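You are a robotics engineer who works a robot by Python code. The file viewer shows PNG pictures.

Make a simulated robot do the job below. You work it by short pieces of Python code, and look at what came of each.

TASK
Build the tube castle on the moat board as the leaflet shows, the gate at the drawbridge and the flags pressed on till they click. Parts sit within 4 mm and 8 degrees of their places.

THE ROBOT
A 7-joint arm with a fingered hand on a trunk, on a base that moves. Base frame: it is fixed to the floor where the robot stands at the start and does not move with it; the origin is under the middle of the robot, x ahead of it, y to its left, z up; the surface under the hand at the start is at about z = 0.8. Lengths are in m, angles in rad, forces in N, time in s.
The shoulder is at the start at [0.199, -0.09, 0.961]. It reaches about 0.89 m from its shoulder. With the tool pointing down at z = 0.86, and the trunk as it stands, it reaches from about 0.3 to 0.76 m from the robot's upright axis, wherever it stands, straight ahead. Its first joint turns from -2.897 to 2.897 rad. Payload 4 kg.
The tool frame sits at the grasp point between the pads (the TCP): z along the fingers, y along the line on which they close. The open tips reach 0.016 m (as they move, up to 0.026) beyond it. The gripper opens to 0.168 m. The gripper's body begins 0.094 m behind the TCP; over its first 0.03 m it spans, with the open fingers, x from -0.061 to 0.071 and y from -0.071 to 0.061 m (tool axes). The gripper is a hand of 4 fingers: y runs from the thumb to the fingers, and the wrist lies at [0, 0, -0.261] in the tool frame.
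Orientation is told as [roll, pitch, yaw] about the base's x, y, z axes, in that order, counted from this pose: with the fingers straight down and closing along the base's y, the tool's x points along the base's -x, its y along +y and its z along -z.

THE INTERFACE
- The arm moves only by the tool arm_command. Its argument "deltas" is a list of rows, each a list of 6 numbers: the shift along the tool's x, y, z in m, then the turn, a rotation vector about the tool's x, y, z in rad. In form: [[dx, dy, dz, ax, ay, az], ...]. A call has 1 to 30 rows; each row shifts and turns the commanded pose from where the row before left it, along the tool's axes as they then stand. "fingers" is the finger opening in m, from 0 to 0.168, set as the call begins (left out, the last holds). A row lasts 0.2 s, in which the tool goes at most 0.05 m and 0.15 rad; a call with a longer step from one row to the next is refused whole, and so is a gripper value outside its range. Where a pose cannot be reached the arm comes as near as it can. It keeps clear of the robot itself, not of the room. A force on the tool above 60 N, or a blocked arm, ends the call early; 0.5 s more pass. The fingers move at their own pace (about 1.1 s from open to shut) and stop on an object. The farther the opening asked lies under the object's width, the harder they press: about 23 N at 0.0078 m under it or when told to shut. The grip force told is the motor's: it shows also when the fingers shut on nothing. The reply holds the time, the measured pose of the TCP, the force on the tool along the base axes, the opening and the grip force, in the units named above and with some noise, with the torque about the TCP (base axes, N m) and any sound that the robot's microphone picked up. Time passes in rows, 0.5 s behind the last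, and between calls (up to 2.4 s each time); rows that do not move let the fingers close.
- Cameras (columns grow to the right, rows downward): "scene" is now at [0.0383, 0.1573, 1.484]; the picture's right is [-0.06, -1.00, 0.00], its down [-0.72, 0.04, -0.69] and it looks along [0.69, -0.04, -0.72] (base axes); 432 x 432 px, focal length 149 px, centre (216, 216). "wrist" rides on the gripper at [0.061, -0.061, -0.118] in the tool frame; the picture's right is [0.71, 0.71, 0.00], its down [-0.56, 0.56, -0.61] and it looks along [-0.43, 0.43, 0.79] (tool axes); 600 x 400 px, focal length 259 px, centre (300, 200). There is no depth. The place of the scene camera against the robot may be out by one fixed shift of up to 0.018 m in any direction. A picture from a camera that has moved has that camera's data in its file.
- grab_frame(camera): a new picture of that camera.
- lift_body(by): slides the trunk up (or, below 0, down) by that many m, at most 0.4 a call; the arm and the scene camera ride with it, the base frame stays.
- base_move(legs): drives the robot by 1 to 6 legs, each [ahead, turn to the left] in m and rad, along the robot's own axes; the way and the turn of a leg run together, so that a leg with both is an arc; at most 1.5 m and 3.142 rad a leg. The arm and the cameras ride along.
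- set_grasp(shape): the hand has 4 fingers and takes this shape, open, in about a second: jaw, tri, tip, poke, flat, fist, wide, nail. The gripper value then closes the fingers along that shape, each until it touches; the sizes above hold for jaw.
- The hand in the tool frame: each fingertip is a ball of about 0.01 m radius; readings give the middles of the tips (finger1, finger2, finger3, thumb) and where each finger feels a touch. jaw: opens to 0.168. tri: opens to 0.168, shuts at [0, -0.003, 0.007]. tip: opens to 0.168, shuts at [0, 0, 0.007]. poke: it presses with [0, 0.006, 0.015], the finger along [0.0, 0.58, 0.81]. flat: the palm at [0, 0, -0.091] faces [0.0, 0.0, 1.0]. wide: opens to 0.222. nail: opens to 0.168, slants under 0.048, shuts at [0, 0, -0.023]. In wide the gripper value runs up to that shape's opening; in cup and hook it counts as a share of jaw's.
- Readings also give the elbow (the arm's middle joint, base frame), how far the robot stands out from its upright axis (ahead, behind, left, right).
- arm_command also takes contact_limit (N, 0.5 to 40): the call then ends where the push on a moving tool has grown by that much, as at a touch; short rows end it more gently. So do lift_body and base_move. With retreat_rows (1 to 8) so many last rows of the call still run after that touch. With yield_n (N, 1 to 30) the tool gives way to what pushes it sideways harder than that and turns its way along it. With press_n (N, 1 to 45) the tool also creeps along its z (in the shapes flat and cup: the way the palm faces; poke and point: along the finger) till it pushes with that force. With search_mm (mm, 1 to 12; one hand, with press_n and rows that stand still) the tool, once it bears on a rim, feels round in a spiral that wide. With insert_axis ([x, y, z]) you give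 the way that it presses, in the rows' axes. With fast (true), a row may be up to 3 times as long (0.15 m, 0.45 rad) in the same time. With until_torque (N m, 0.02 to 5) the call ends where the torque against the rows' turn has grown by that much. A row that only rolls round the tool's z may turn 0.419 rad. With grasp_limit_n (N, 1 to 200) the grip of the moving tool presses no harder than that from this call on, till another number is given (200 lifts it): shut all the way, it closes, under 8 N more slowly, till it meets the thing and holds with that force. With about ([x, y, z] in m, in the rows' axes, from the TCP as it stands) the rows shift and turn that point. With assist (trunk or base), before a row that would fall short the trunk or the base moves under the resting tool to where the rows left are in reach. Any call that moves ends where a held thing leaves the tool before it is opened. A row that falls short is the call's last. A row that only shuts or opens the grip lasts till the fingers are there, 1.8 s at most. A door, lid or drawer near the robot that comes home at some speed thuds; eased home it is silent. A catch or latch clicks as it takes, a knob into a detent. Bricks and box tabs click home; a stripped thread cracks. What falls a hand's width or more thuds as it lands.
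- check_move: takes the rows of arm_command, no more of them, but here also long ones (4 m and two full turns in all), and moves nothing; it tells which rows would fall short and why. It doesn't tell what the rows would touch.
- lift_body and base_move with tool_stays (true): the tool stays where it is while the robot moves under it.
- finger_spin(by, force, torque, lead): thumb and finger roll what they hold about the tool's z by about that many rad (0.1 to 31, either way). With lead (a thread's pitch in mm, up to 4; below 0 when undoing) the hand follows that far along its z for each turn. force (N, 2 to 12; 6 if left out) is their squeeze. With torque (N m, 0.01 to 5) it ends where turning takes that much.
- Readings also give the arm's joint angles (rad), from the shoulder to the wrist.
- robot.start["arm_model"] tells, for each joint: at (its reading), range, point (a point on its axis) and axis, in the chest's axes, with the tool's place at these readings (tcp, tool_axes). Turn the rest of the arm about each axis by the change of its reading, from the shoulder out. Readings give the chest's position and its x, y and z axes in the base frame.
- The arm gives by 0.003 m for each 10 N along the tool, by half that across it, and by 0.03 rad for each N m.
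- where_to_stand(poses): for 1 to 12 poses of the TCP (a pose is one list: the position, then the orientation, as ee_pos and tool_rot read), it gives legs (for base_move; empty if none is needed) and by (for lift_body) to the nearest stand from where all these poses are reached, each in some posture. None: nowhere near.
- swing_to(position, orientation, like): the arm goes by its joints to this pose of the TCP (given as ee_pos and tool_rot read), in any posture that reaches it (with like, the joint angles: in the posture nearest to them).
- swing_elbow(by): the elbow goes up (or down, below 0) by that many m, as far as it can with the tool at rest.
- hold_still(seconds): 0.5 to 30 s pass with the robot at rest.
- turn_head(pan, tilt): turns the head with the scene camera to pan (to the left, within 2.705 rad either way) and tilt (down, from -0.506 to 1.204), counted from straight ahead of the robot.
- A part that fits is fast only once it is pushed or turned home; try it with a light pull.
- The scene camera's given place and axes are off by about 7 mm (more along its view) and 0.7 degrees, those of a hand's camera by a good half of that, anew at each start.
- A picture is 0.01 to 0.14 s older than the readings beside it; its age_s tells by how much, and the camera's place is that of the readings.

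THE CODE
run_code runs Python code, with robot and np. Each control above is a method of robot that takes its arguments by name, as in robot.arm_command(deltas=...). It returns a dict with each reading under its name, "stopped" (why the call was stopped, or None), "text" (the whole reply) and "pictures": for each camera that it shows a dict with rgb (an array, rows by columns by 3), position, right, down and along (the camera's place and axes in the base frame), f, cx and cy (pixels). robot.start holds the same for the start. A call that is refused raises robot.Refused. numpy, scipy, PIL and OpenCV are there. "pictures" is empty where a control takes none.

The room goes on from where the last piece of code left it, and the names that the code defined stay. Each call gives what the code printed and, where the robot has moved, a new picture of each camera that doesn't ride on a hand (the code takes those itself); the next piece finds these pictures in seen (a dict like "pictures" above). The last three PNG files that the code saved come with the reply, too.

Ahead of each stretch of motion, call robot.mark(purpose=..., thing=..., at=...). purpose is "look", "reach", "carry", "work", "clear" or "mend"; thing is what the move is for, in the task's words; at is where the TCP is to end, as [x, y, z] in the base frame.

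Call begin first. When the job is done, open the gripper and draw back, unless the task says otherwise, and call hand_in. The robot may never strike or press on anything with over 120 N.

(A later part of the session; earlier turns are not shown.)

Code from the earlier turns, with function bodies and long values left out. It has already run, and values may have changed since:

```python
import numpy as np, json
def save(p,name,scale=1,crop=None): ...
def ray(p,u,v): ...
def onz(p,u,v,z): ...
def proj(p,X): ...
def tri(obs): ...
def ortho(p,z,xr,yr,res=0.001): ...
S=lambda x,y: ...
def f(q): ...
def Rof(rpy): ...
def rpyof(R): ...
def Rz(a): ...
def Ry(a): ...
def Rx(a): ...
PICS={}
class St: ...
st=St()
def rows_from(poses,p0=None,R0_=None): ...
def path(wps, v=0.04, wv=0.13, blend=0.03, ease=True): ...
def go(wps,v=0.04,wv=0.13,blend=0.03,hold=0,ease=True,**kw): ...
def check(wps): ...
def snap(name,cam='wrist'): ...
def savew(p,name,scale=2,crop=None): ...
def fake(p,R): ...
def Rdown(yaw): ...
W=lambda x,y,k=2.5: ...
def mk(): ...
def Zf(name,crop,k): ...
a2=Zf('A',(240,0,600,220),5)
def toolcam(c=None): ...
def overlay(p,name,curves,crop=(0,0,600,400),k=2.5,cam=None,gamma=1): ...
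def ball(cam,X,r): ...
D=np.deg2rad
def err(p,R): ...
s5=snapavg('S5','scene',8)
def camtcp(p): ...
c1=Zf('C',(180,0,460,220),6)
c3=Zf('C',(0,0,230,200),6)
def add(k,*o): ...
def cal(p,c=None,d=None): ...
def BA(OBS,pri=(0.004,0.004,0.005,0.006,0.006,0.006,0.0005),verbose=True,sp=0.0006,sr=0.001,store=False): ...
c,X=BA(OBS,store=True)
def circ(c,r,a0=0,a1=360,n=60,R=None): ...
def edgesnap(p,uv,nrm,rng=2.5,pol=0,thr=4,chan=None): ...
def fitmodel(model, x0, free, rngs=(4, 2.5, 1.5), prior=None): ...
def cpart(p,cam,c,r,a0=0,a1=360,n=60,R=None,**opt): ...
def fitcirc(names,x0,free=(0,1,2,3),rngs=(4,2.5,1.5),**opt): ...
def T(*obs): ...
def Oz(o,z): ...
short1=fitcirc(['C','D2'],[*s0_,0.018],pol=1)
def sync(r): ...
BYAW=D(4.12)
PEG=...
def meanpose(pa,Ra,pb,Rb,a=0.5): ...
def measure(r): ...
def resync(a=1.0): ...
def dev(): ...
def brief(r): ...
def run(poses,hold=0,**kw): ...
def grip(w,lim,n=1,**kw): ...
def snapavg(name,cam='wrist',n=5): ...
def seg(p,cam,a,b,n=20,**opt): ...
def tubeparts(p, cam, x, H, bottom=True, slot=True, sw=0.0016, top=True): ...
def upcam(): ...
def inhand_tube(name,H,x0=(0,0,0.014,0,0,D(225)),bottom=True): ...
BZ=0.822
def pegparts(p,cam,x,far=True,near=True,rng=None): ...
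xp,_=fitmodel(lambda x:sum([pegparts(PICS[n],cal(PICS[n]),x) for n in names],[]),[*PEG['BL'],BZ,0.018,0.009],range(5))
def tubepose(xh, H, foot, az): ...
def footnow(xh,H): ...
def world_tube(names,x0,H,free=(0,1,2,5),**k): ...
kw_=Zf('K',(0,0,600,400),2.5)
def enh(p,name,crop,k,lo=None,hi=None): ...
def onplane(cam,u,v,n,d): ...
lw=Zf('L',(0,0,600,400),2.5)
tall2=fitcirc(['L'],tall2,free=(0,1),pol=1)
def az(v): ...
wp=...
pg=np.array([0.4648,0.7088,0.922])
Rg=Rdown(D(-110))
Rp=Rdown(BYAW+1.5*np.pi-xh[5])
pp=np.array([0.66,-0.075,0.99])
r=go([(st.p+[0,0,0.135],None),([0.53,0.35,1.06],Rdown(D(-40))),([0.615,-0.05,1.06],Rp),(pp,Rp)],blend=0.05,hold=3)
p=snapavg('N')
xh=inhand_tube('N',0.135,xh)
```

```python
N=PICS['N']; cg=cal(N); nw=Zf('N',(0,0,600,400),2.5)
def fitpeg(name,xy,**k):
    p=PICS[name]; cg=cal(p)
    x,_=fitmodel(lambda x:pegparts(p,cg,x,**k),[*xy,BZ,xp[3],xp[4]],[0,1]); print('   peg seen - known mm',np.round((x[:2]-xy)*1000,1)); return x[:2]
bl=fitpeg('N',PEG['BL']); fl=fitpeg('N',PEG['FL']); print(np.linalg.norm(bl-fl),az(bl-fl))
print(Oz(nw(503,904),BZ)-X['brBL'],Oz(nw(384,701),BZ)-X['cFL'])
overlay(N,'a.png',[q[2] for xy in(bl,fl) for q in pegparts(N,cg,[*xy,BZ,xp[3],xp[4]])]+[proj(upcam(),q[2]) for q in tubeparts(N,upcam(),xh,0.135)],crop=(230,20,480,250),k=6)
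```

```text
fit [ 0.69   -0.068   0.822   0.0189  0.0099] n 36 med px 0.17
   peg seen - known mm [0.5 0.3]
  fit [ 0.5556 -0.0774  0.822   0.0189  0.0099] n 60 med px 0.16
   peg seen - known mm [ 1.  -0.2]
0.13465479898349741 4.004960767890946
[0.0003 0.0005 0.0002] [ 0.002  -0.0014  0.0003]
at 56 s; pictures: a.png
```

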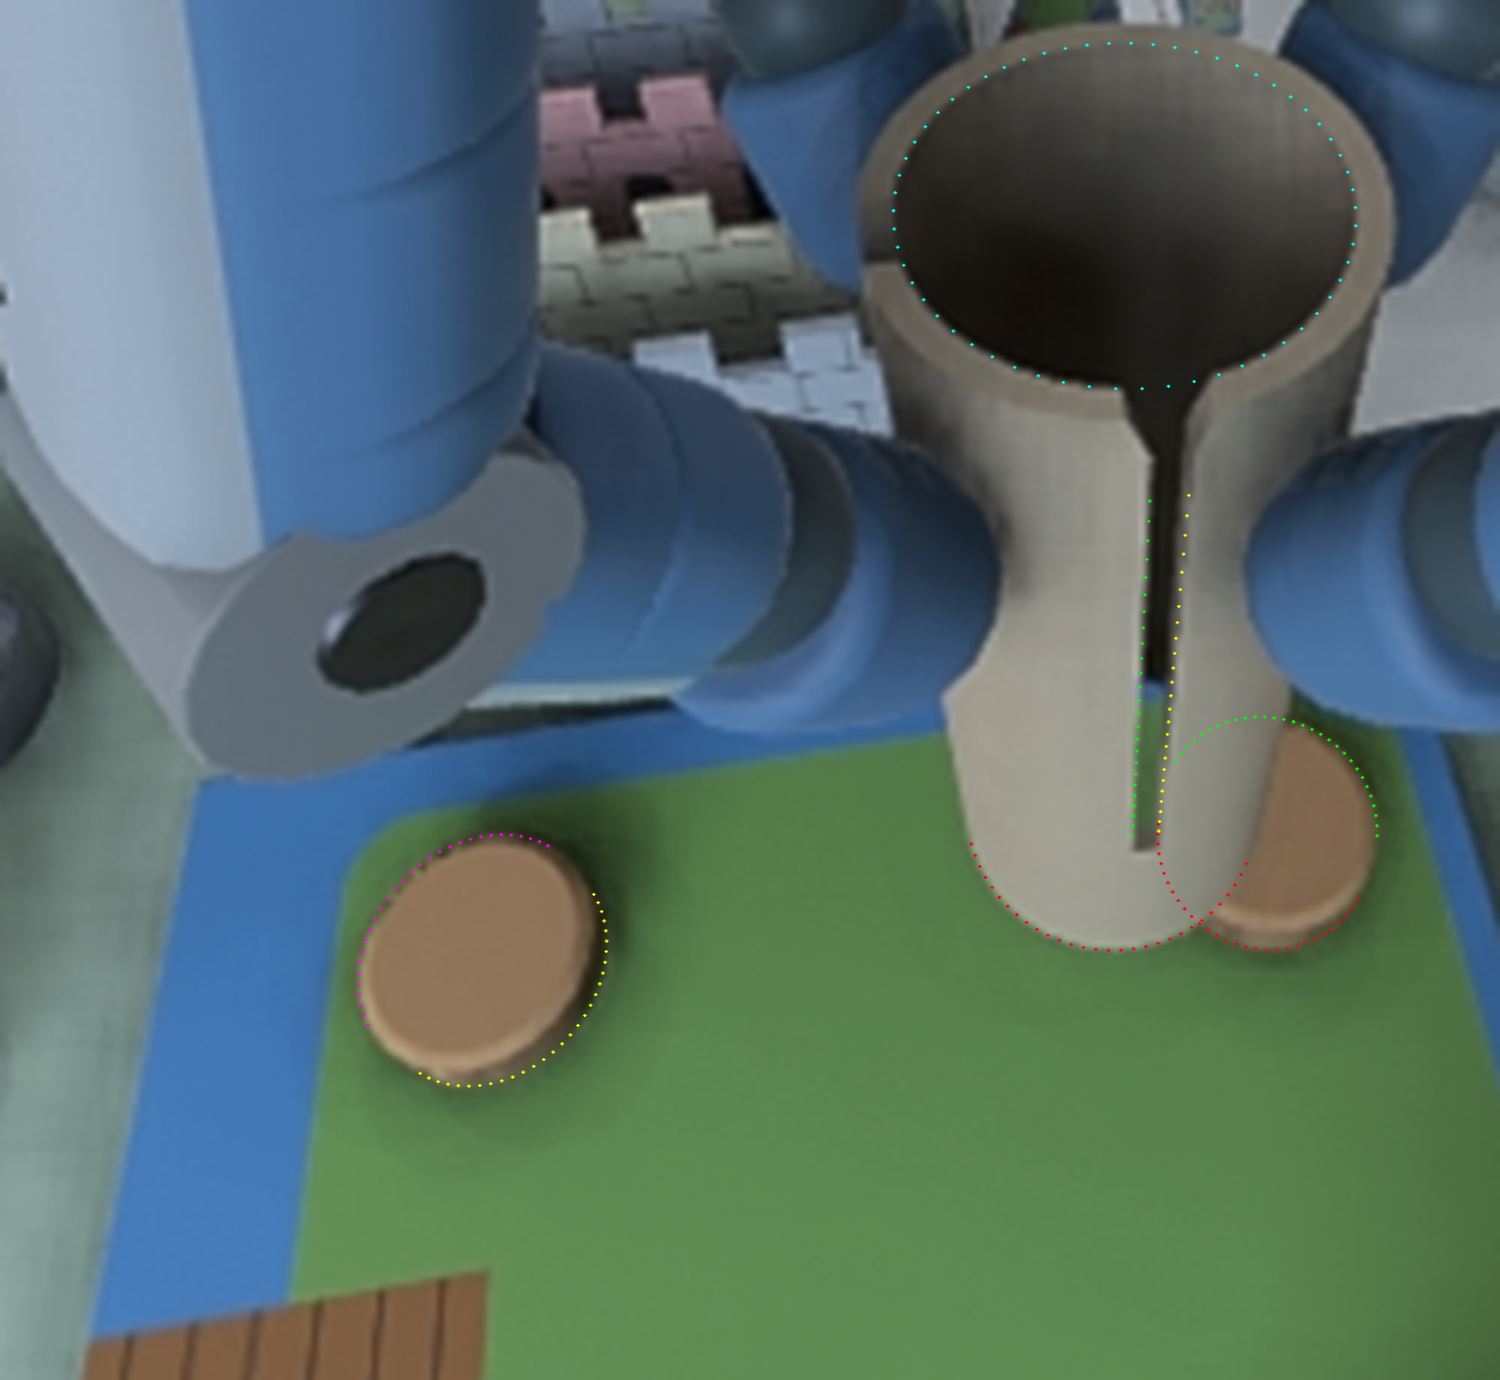

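```python
PEG['BL']=np.array([0.6897,-0.0682]); PEG['FL']=np.array([0.5553,-0.0777]); PEG['FR']=PEG['FL']+PEG['BR']-PEG['BL']; BYAW=D(4.08)
resync(0.7)
pp,Rp=tubepose(xh,0.135,[*PEG['BL'],0.838],BYAW+1.5*np.pi)
r=go([(pp+[0,0,0.015],Rp),(pp,Rp)],v=0.02,hold=3)
p=snapavg('O'); xh=inhand_tube('O',0.135,xh); fl=fitpeg('O',PEG['FL'])
ft=footnow(xh,0.135); print('foot',ft,np.round((ft[0][:2]-PEG['BL'])*1000,1)); savew(p,'a.png',2.5)
```

```text
t 57.0 pos [0.6901, -0.0679, 0.956] rot [0.012, 0.002, 0.692] F [0.0, -0.5, 0.1] T [-0.01, -0.01, 0.02] w 0.0422 gf 7.5 stop None
    ['mean force: [0.18, -0.16, -0.51]', 'touch: [[0.0221, 0.0001, 0.0066], [0.0008, 0.0214, 0.0053], [-0.0228, -0.0006, 0.0055], [-0.0003, -0.022, 0.0059]]']
   meas-cmd mm [-0.1  0.9  1.1] [-0.7  0.7 -0.4] mrad [3.6 2.3 0.3]
  fit [-0.0003  0.0006  0.0185 -0.0168  0.0033  4.0831] n 135 med px 0.17
   top mm [-0.3  0.6 18.5] tilt mrad [-16.8   3.3] slot 233.95
  fit [ 0.5548 -0.077   0.822   0.0189  0.0099] n 60 med px 0.13
   peg seen - known mm [-0.5  0.7]
foot (array([ 0.6893, -0.0688,  0.8388]), array([0.0003, 0.0072, 1.    ]), np.float64(273.6371540403625)) [-0.4 -0.6]
at 57 s; pictures: scene, a.png
```

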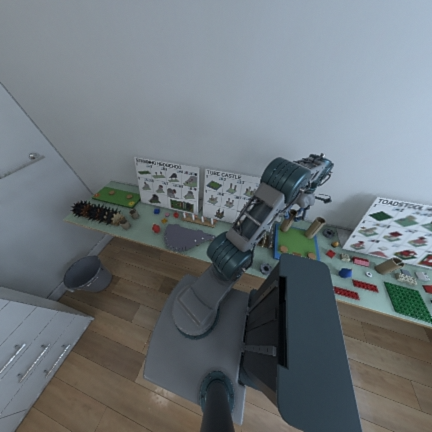

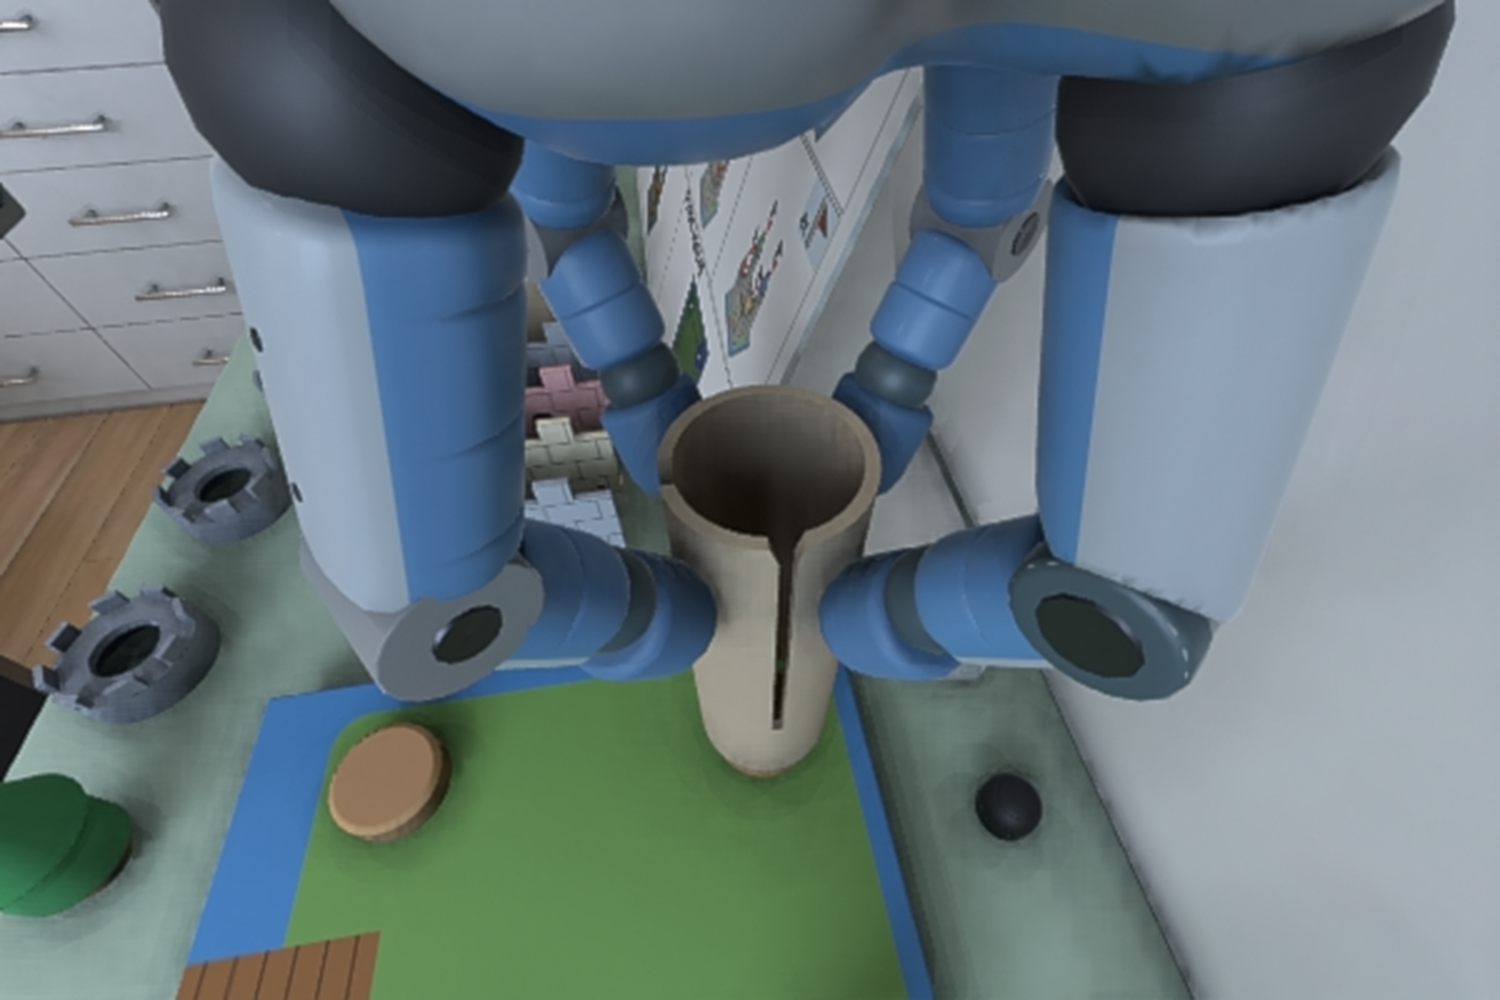

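```python
xN=inhand_tube('N',0.135,xh); ft=footnow(xN,0.135); corr=PEG['BL']+(fl-PEG['FL'])-ft[0][:2]; print(ft,corr)
def lower(corr,dz,first=0.005,lim=4,dyaw=0,v=0.004):
    R=Rz(dyaw)@st.R
    return go([(st.p+[corr[0],corr[1],-first],R),(st.p+[corr[0],corr[1],-dz],R)],v=v,blend=0,ease=False,contact_limit=lim)
r=lower(corr,0.021)
p=snapavg('P'); xh=inhand_tube('P',0.135,xh); print('foot',footnow(xh,0.135))
```

```text
fit [-0.      0.0009  0.0181 -0.0072 -0.002   4.0911] n 128 med px 0.14
   top mm [-0.   0.9 18.1] tilt mrad [-7.2 -2. ] slot 234.41
(array([ 0.6891, -0.067 ,  0.8383]), array([ 0.0023, -0.0036,  1.    ]), np.float64(274.0945814877787)) [ 0.0001 -0.0005]
t 58.9 pos [0.6907, -0.069, 0.9386] rot [0.01, 0.002, 0.692] F [0.0, -0.7, 1.5] T [-0.06, -0.02, 0.01] w 0.0399 gf 7.5 stop stopped in row 6: the force on the tool changed by as much as was asked; the commanded pose now lies on the row's line, as far along as the tool got
    ['touch: [[0.0225, 0.0005, 0.0063], [0.0007, 0.0219, 0.0059], [-0.0215, -0.0017, 0.0062], [-0.0006, -0.0218, 0.0065]]', "stopped in row 6: the force on the tool changed by as much as was asked; the commanded pose now lies on the row's line, as far along as the tool got"]
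   meas-cmd mm [0.4 0.3 4.7] [1.8 1.5 4.3] mrad [ 2.4  0.7 -0.4]
  fit [-0.0001  0.0008  0.0181 -0.0064  0.0004  4.0897] n 130 med px 0.19
   top mm [-0.1  0.8 18.1] tilt mrad [-6.4  0.4] slot 234.32
foot (array([ 0.6906, -0.0678,  0.8215]), array([ 0.0031, -0.0014,  1.    ]), np.float64(273.97302863413313))
at 59 s; pictures: scene
```

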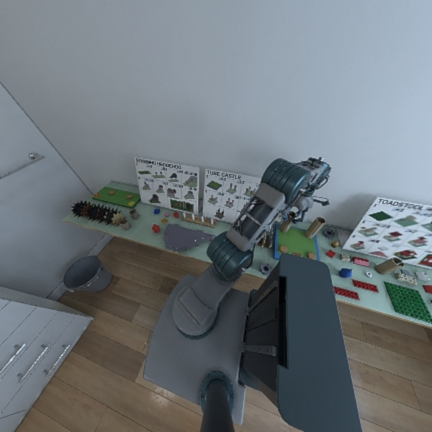

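```python
robot.mark(purpose='clear',thing='second tall tube',at=list(st.p+[-0.02,0,0.06]))
r=go([(st.p+[0,0,0.002],None),(st.p+[0,0,0.042],None),(st.p+[-0.015,0,0.06],None)],v=0.015,hold=0,fingers=0.062)
p=snapavg('Q'); x=world_tube(['Q'],[*PEG['BL'],0.957,0,0,BYAW+1.5*np.pi],0.135,free=range(6))
mw=Zf('M',(0,0,600,400),2.5)
print('pole foot',Oz(mw(1415,655),0.01),'desk leg',onz(s5,324,271,0),'desk edge',onz(s5,349,215,0.75),onz(s5,368,343,0.75))
dz=Zf('D2',(150,60,380,260),7)
print('short1 slots',az((Oz(dz(915,475),0.902)+Oz(dz(968,476),0.902))/2-short1[:3]),az(X['slotS']-short1[:3]))
robot.mark(purpose='reach',thing='short tube',at=[0.587,0.163,0.887])
pg=np.array([short1[0],short1[1],0.887]); Rg=Rdown(D(207-225))
r=go([([0.61,-0.03,1.0],Rdown(D(25))),([0.58,0.13,0.975],Rg),(pg+[0,0,0.055],Rg)],hold=2,fingers=0.064)
p=snapavg('R'); x=world_tube(['R'],[*short1[:3],0,0,D(207)],0.1); savew(p,'a.png',2.5)
```

```text
t 60.5 pos [0.6738, -0.0672, 0.9978] rot [0.01, 0.0, 0.692] F [-0.3, -0.4, 0.0] T [0.04, -0.04, -0.02] w 0.0621 gf 0.1 stop None
   meas-cmd mm [-2.6  1.2 -0.6] [-2.  -0.6 -1.4] mrad [ 0.8 -1.5 -0.1]
  fit [ 0.6893 -0.0686  0.9577 -0.0012 -0.0027  4.7931] n 128 med px 0.13
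   slot az 274.6223496813639
pole foot [-0.3764 -0.1122  0.01  ] desk leg [-0.4055 -1.4816  0.    ] desk edge [-0.3236 -1.4823  0.75  ] [-0.3765 -0.4315  0.75  ]
short1 slots 116.19745664049256 207.00450704801963
t 62.9 pos [0.5839, 0.1652, 0.9387] rot [0.003, -0.003, -0.311] F [0.7, 0.1, -0.5] T [0.0, -0.01, -0.01] w 0.0628 gf 0.0 stop None
    ['mean force: [0.54, 0.22, -0.4]']
   meas-cmd mm [-3.4  2.2 -3.3] [-4.2  3.4 -3.2] mrad [ 2.6 -3.6  3.4]
  fit [0.5876 0.1624 0.9023 0.     0.     3.6052] n 133 med px 0.14
   slot az 206.56233786083686
at 63 s; pictures: scene, a.png
```

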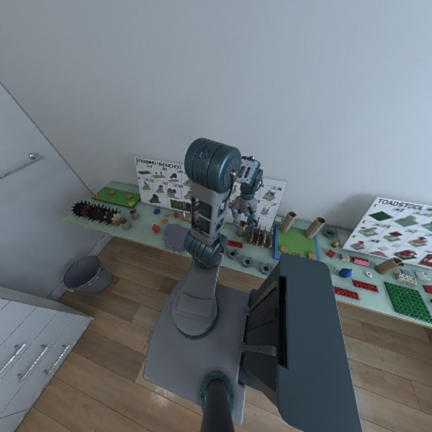

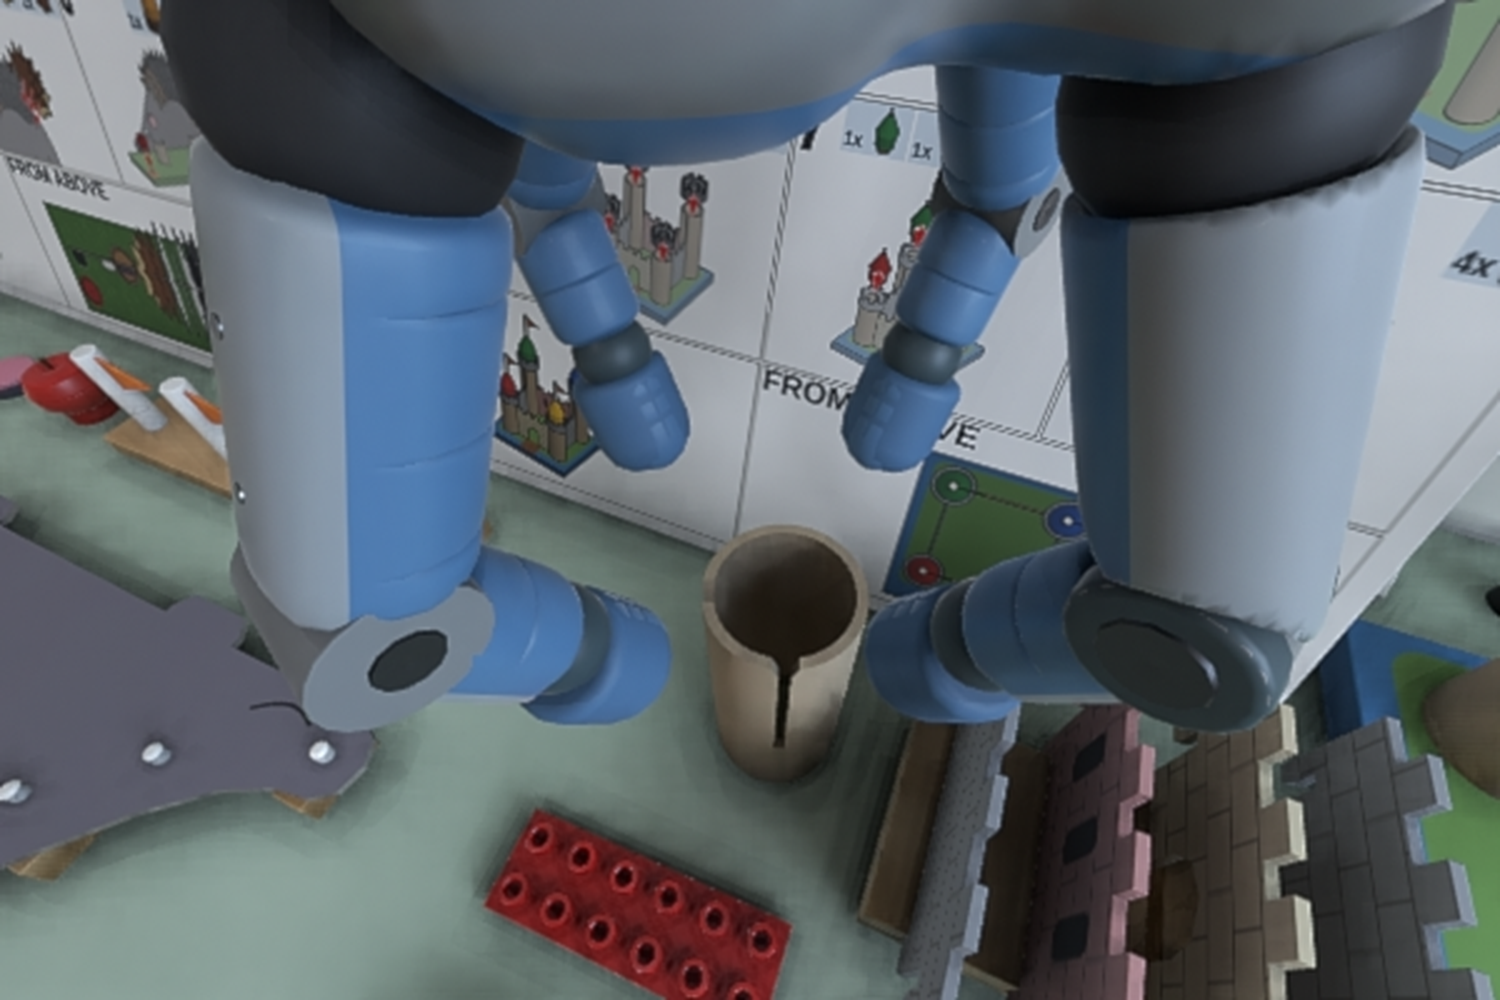

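```python
Rr=PICS['R']
savew(Rr,'a.png',6,(0,0,280,150))
savew(PICS['J'],'b.png',8,(460,0,600,110))
savew(PICS['D2'],'c.png',11,(150,160,290,300))
```

```text
at 63 s; pictures: a.png, b.png, c.png
```

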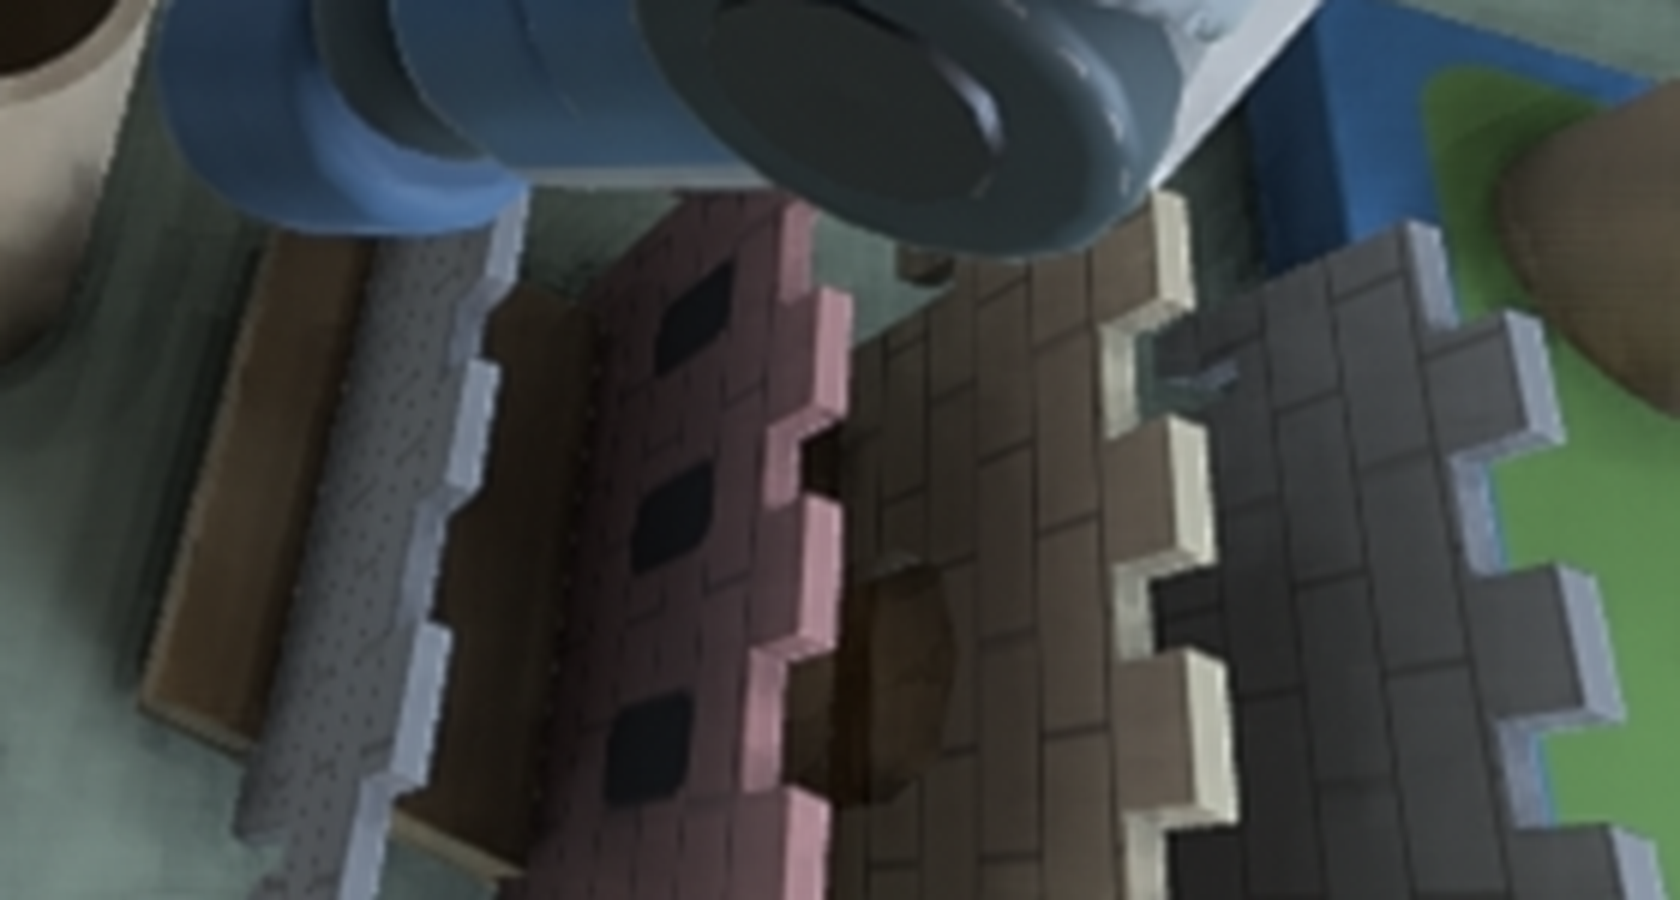

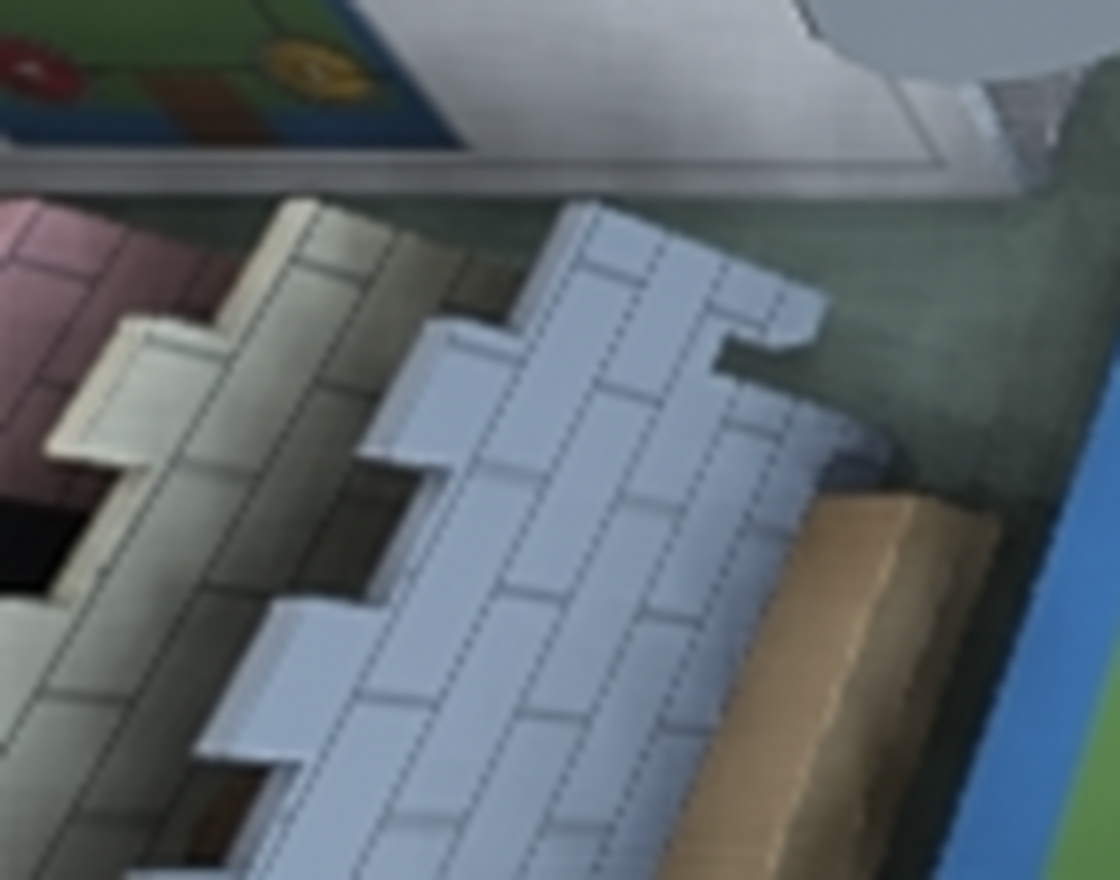

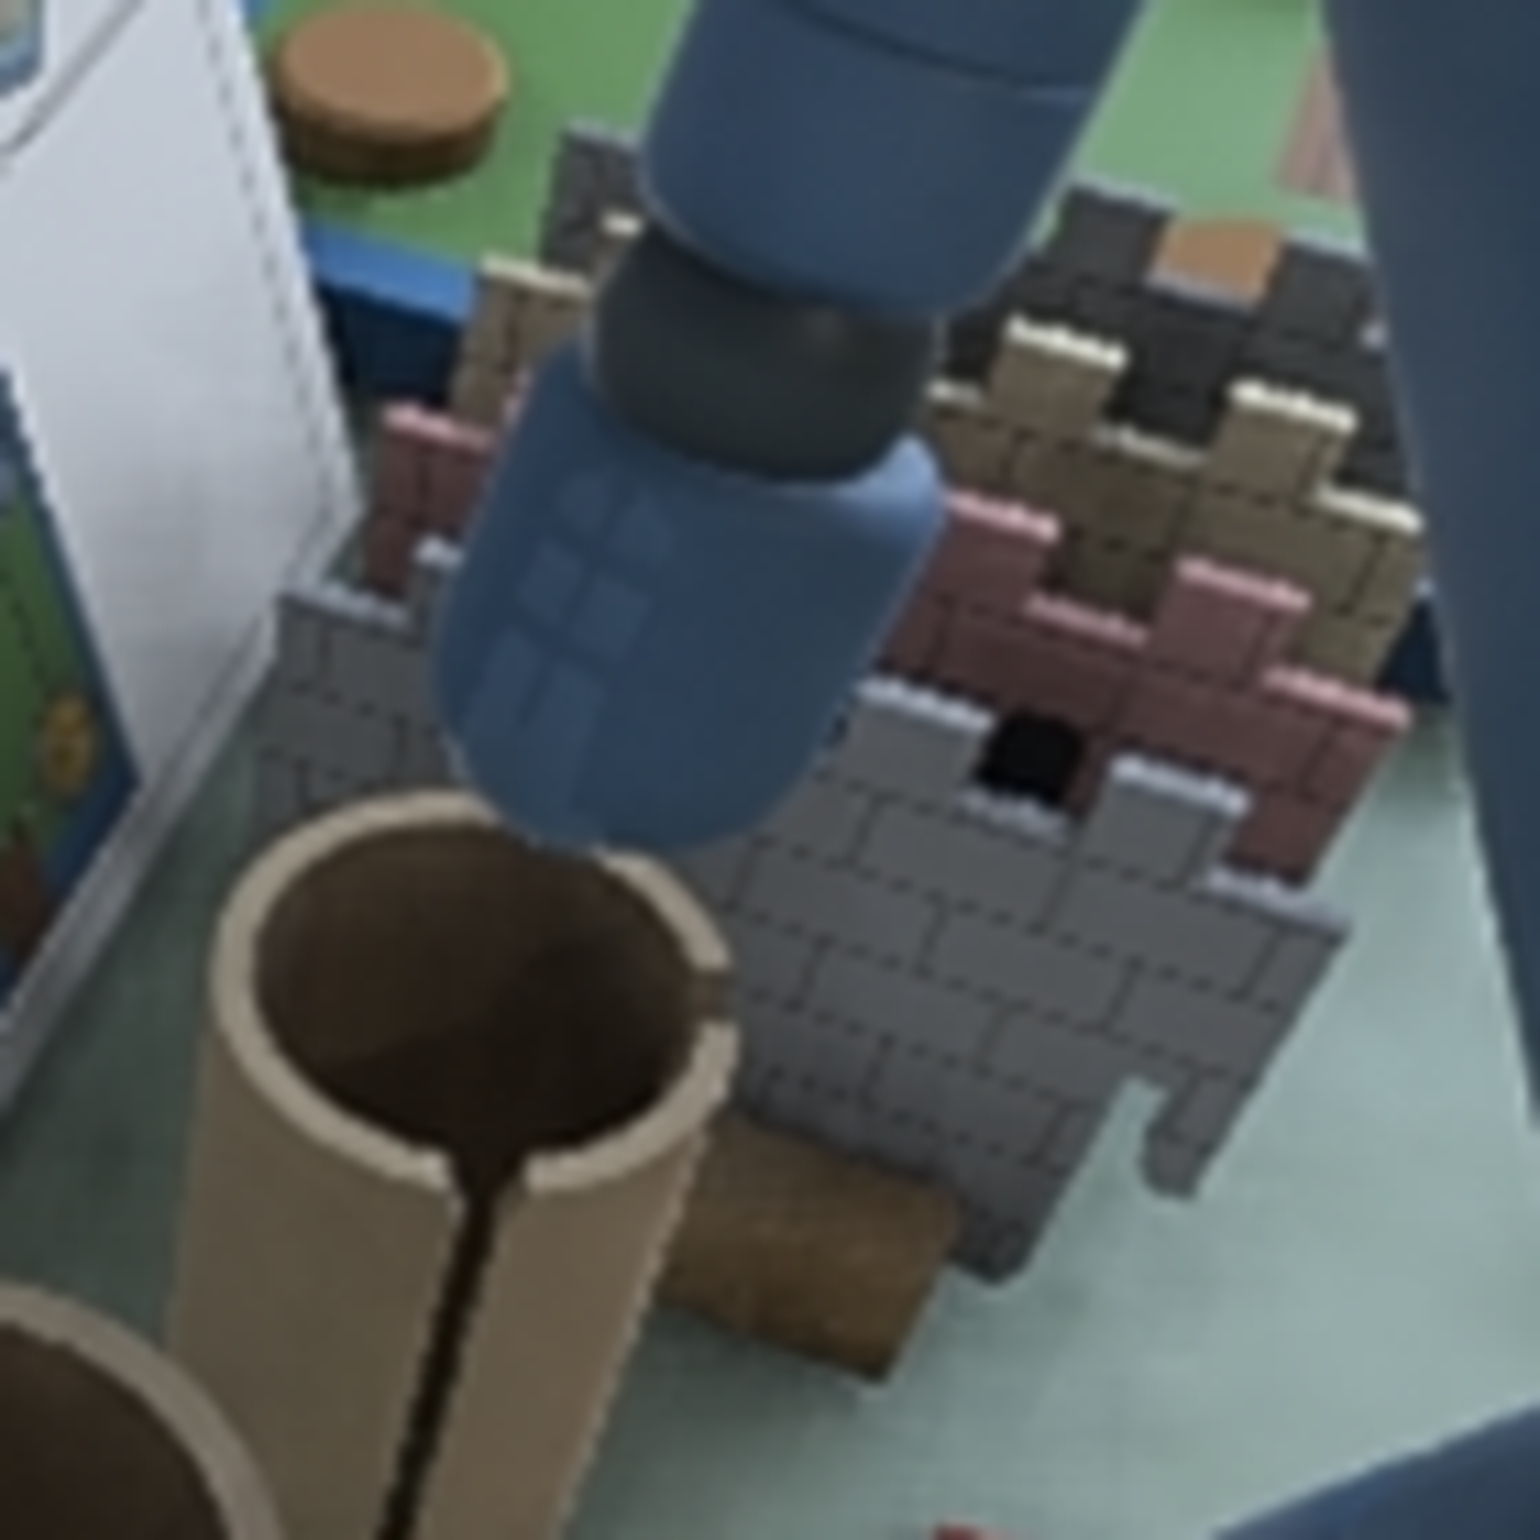

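```python
r1=Zf('R',(0,0,280,150),6); j1=Zf('J',(460,0,600,110),8); d3=Zf('D2',(150,160,290,300),11)
def Tv(*obs):
    X_,e=tri([(cal(PICS[n]),u,v) for n,u,v in obs]); print(X_,np.abs(e).max()); return X_
# wall 1 (left grey): front top corner, back top corner, front merlon front corner
Tv(d3(1348,925),c1(1497,1064)); Tv(d3(285,592),c1(1383,385)); Tv(d3(1248,794),c1(1500,945))
# wall 4 back top corner, wall3, wall2
Tv(j1(580,203),r1(1422,222),d3(570,125)); Tv(j1(298,200),d3(487,260),c3(342,270)); Tv(j1(25,200),d3(392,408),c3(173,266))
print('front corners'); Tv(d3(1410,716),c3(337,950)); Tv(d3(1421,520),c3(558,957)); Tv(c3(782,961),a2(1527,757))
```

```text
[0.5211 0.0934 0.8791] 0.1
[0.6321 0.1014 0.8785] 0.1
[0.5348 0.0945 0.8911] 0.3
[0.6393 0.0052 0.8794] 1.4
[0.6368 0.0371 0.8792] 1.0
[0.6349 0.0685 0.8789] 0.8
front corners
[0.5228 0.0622 0.8805] 0.3
[0.5268 0.0289 0.8787] 1.9
[ 0.5278 -0.0004  0.8824] 1.0
at 63 s; pictures: none, as the robot has not moved
```

```python
def run(poses,hold=0,**kw):
    rows=rows_from(poses)+[[0.]*6]*hold; p0=st.p.copy()
    for i in range(0,len(rows),30):
        r=robot.arm_command(deltas=rows[i:i+30],**kw)
        if r['stopped']: break
    measure(r); brief(r)
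    if poses: st.p,st.R=poses[-1]
    if r['stopped'] and "row's line" in r['stopped']:
        k=int(r['stopped'].split('row ')[1].split(':')[0])-1+i
        if k<len(poses):
            a=p0 if k==0 else poses[k-1][0]; b=poses[k][0]; u=(b-a)/max(np.linalg.norm(b-a),1e-9)
            st.p=a+u*((st.mp-a)@u); st.R=poses[k][1]
    elif r['stopped']: resync()
    elif 'press_n' in kw: st.p=np.r_[st.p[:2],st.mp[2]]
    dev(); return r
resync(0.75)
pg=np.array([0.5875,0.1626,0.888]); Rg=Rdown(D(206.7-225))
r=go([(pg+[0,0,0.035],Rg),(pg,Rg)],v=0.025,hold=2)
p=snapavg('T'); xh=inhand_tube('T',0.1)
if np.hypot(*xh[:2])<0.002:
    r=grip(0.0,7.5)
    robot.mark(purpose='carry',thing='short tube',at=[*PEG['FR'],0.908])
    r=go([(st.p+[0,0,0.05],None),([0.545,0.17,1.015],Rdown(D(-60)))],hold=0)
    print(r['joint angles'])
    p=snapavg('U'); xh=inhand_tube('U',0.1,xh); savew(p,'a.png',2.5)
```

```text
t 64.2 pos [0.5877, 0.1595, 0.8884] rot [-0.007, -0.002, -0.321] F [0.3, 0.2, -1.0] T [0.0, 0.03, 0.0] w 0.0628 gf 0.0 stop None
    ['mean force: [-0.38, 0.41, -0.29]']
   meas-cmd mm [ 0.2 -3.1  0.4] [-0.  -2.6 -0.9] mrad [-7.1  0.1 -0.5]
  fit [-0.0018  0.0021  0.0145  0.0066 -0.002   4.1126] n 107 med px 0.13
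   top mm [-1.8  2.1 14.5] tilt mrad [ 6.6 -2. ] slot 235.64
at 64 s; pictures: scene
```

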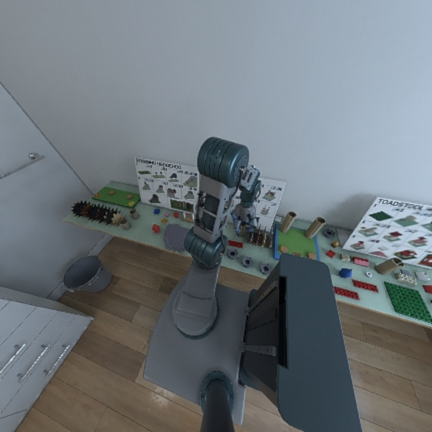

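```python
def inhand_tube(name,H,x0=(0,0,0.014,0,0,D(225)),bottom=True):
    p=PICS[name]; cm=upcam()
    x,E=fitmodel(lambda x:tubeparts(p,cm,x,H,False,False),x0,range(3),rngs=(7,3,1.5))
    x,E=fitmodel(lambda x:tubeparts(p,cm,x,H,bottom),x,range(6),rngs=(3,2,1.5))
    print('   top mm',np.round(x[:3]*1000,1),'tilt mrad',np.round(x[3:5]*1000,1),'slot',round(np.rad2deg(x[5]),2)); return x
r=go([(st.p+[0.0005,0.0022,0],None)])
r=grip(0.0,7.5)
robot.mark(purpose='carry',thing='short tube',at=[*PEG['FR'],0.908])
r=go([(st.p+[0,0,0.05],None),([0.545,0.17,1.015],Rdown(D(-60)))],hold=0)
print(r['joint angles'])
p=snapavg('U'); xh=inhand_tube('U',0.1); savew(p,'a.png',2.5)
```

```text
t 64.7 pos [0.5876, 0.1609, 0.8883] rot [-0.009, -0.002, -0.321] F [-0.4, -0.2, -0.2] T [-0.02, 0.03, 0.01] w 0.0628 gf 0.0 stop None
   meas-cmd mm [-0.4 -3.9  0.3] [ 1.7 -4.4  0.2] mrad [-8.8  0.1 -1.1]
t 66.0 pos [0.5876, 0.1619, 0.8874] rot [-0.007, -0.002, -0.321] F [0.6, 0.4, 0.3] T [-0.01, 0.02, 0.0] w 0.0391 gf 7.7 stop None
    ['mean force: [-0.06, 0.06, 0.16]', 'touch: [[0.0207, 0.0005, 0.0072], [-0.0007, 0.0227, 0.0075], [-0.0233, -0.0006, 0.0074], [-0.0017, -0.021, 0.0064]]']
   meas-cmd mm [-0.4 -2.9 -0.6] [ 0.  -2.   0.4] mrad [-7.7  1.1 -0.7]
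    tips [[0.029, 0.0001, 0.0066], [-0.0005, 0.0314, 0.0071], [-0.0307, 0.0006, 0.007], [0.0003, -0.0287, 0.0068]]
t 68.1 pos [0.5456, 0.167, 1.0168] rot [-0.006, -0.002, -1.05] F [0.3, -0.4, -0.6] T [0.03, 0.01, 0.02] w 0.0401 gf 7.7 stop None
    ['touch: [[0.021, 0.0011, 0.0072], [-0.0009, 0.023, 0.0056], [-0.0234, 0.0002, 0.005], [-0.0009, -0.0215, 0.0066]]']
   meas-cmd mm [ 0.6 -3.   1.8] [ 0.2 -2.1  0.8] mrad [-5.2  3.4 -2.4]
[1.379, 0.606, -0.183, 2.178, 0.014, 1.147, -0.871]
  fit [0.0035 0.0029 0.0117 0.     0.     3.927 ] n 56 med px 0.33
  fit [ 0.002   0.0019  0.0138 -0.0169  0.027   3.9159] n 113 med px 0.2
   top mm [ 2.   1.9 13.8] tilt mrad [-16.9  27. ] slot 224.36
at 68 s; pictures: scene, a.png
```

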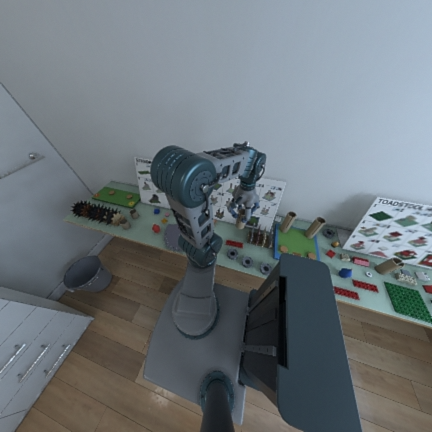

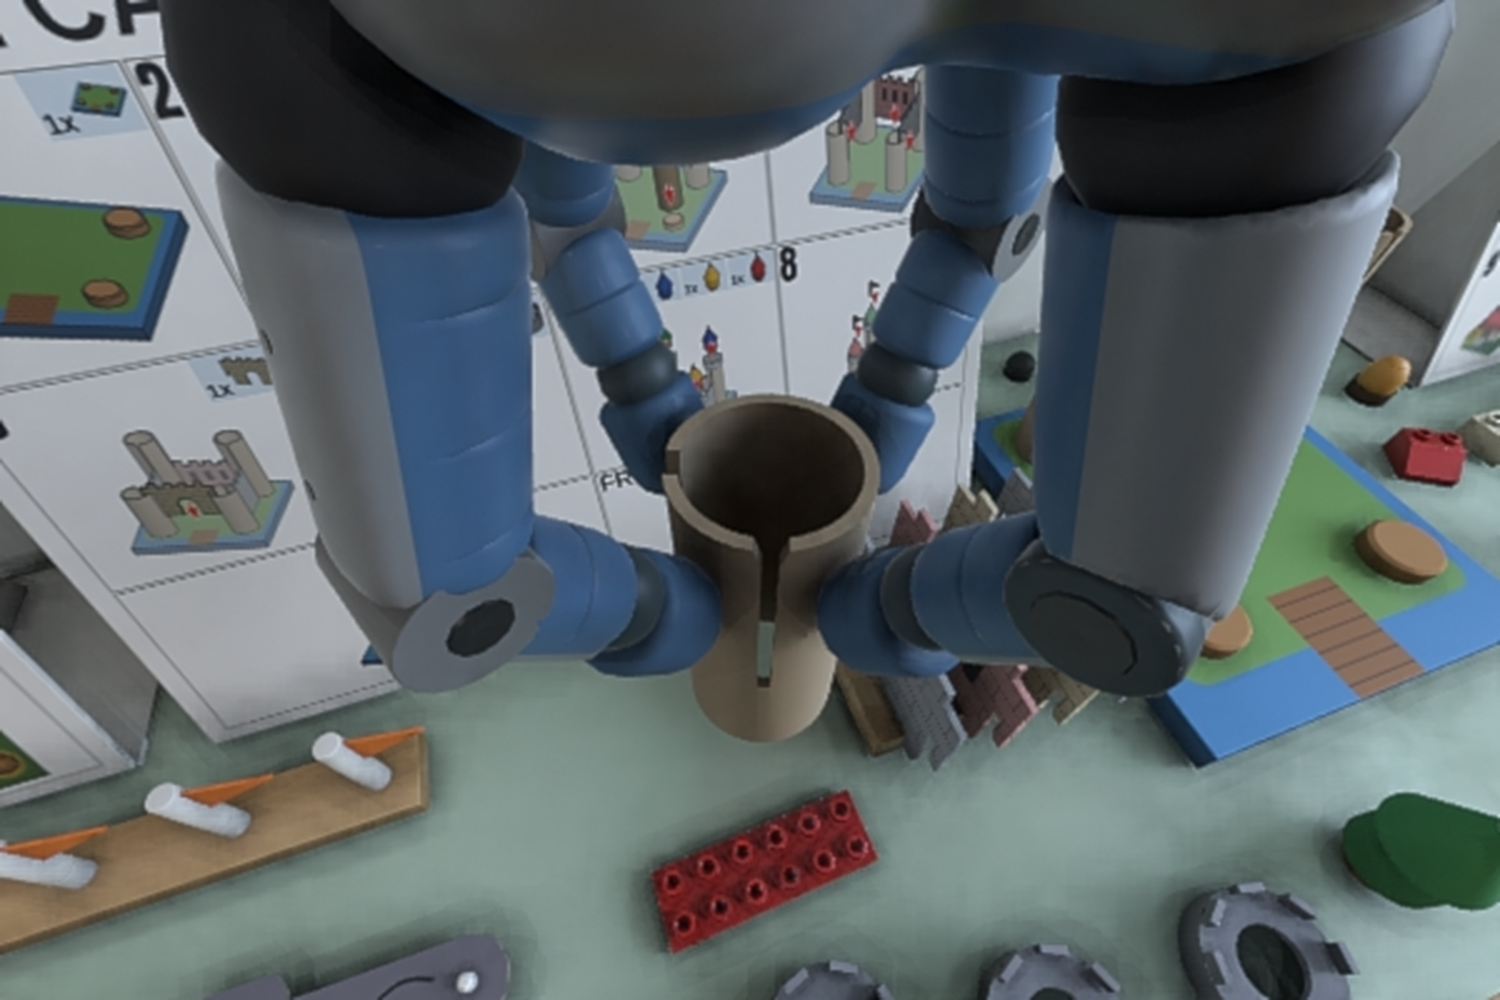

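```python
r=robot.base_move(legs=[[-0.44,0]]); brief(r); print(r['robot x, y, heading'],r['stands out'])
measure(r); resync()
Rp=Rdown(BYAW+0.5*np.pi-xh[5])
r=go([([0.585,-0.24,0.965],Rp)],hold=3); print(r['joint angles'])
p=snapavg('V'); xh=inhand_tube('V',0.1,xh); savew(p,'a.png',2.5)
overlay(p,'b.png',[proj(upcam(),q[2]) for q in tubeparts(p,upcam(),xh,0.1)],crop=(220,60,370,260),k=6)
s8=snapavg('S8','scene',8); save(s8,'c.png',6,(170,170,432,340))
```

```text
t 71.4 pos [0.5761, -0.2837, 1.0166] rot [-0.006, -0.002, -1.061] F [-0.8, -0.4, -0.2] T [0.03, 0.05, 0.02] w 0.0398 gf 7.9 stop None
    ['touch: [[0.0209, 0.0014, 0.0074], [-0.0011, 0.0232, 0.006], [-0.0231, 0.0, 0.0057], [-0.0011, -0.0214, 0.0066]]']
[0.1766, -0.2929, 1.629] [0.258, 0.256, 0.267, 0.479]
t 74.7 pos [0.5861, -0.2393, 0.9654] rot [0.004, -0.004, -2.271] F [-0.4, 0.0, 0.4] T [-0.02, 0.03, 0.01] w 0.0402 gf 7.5 stop None
    ['mean force: [-0.01, 0.2, -0.48]', 'touch: [[0.0208, 0.0009, 0.0069], [-0.0008, 0.0221, 0.0062], [-0.023, -0.0005, 0.005], [-0.0014, -0.0212, 0.0063]]']
   meas-cmd mm [1.1 0.7 0.4] [0.6 1.3 0.5] mrad [-6.2 -0.8  2.7]
[1.126, 0.815, -0.026, 2.208, 0.007, 0.958, 0.386]
  fit [ 0.0015  0.0015  0.0144 -0.0169  0.027   3.9159] n 56 med px 0.11
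  fit [ 0.0019  0.0018  0.0138 -0.0065  0.0206  3.9107] n 123 med px 0.18
   top mm [ 1.9  1.8 13.8] tilt mrad [-6.5 20.6] slot 224.07
at 75 s; pictures: scene, a.png, b.png, c.png
```

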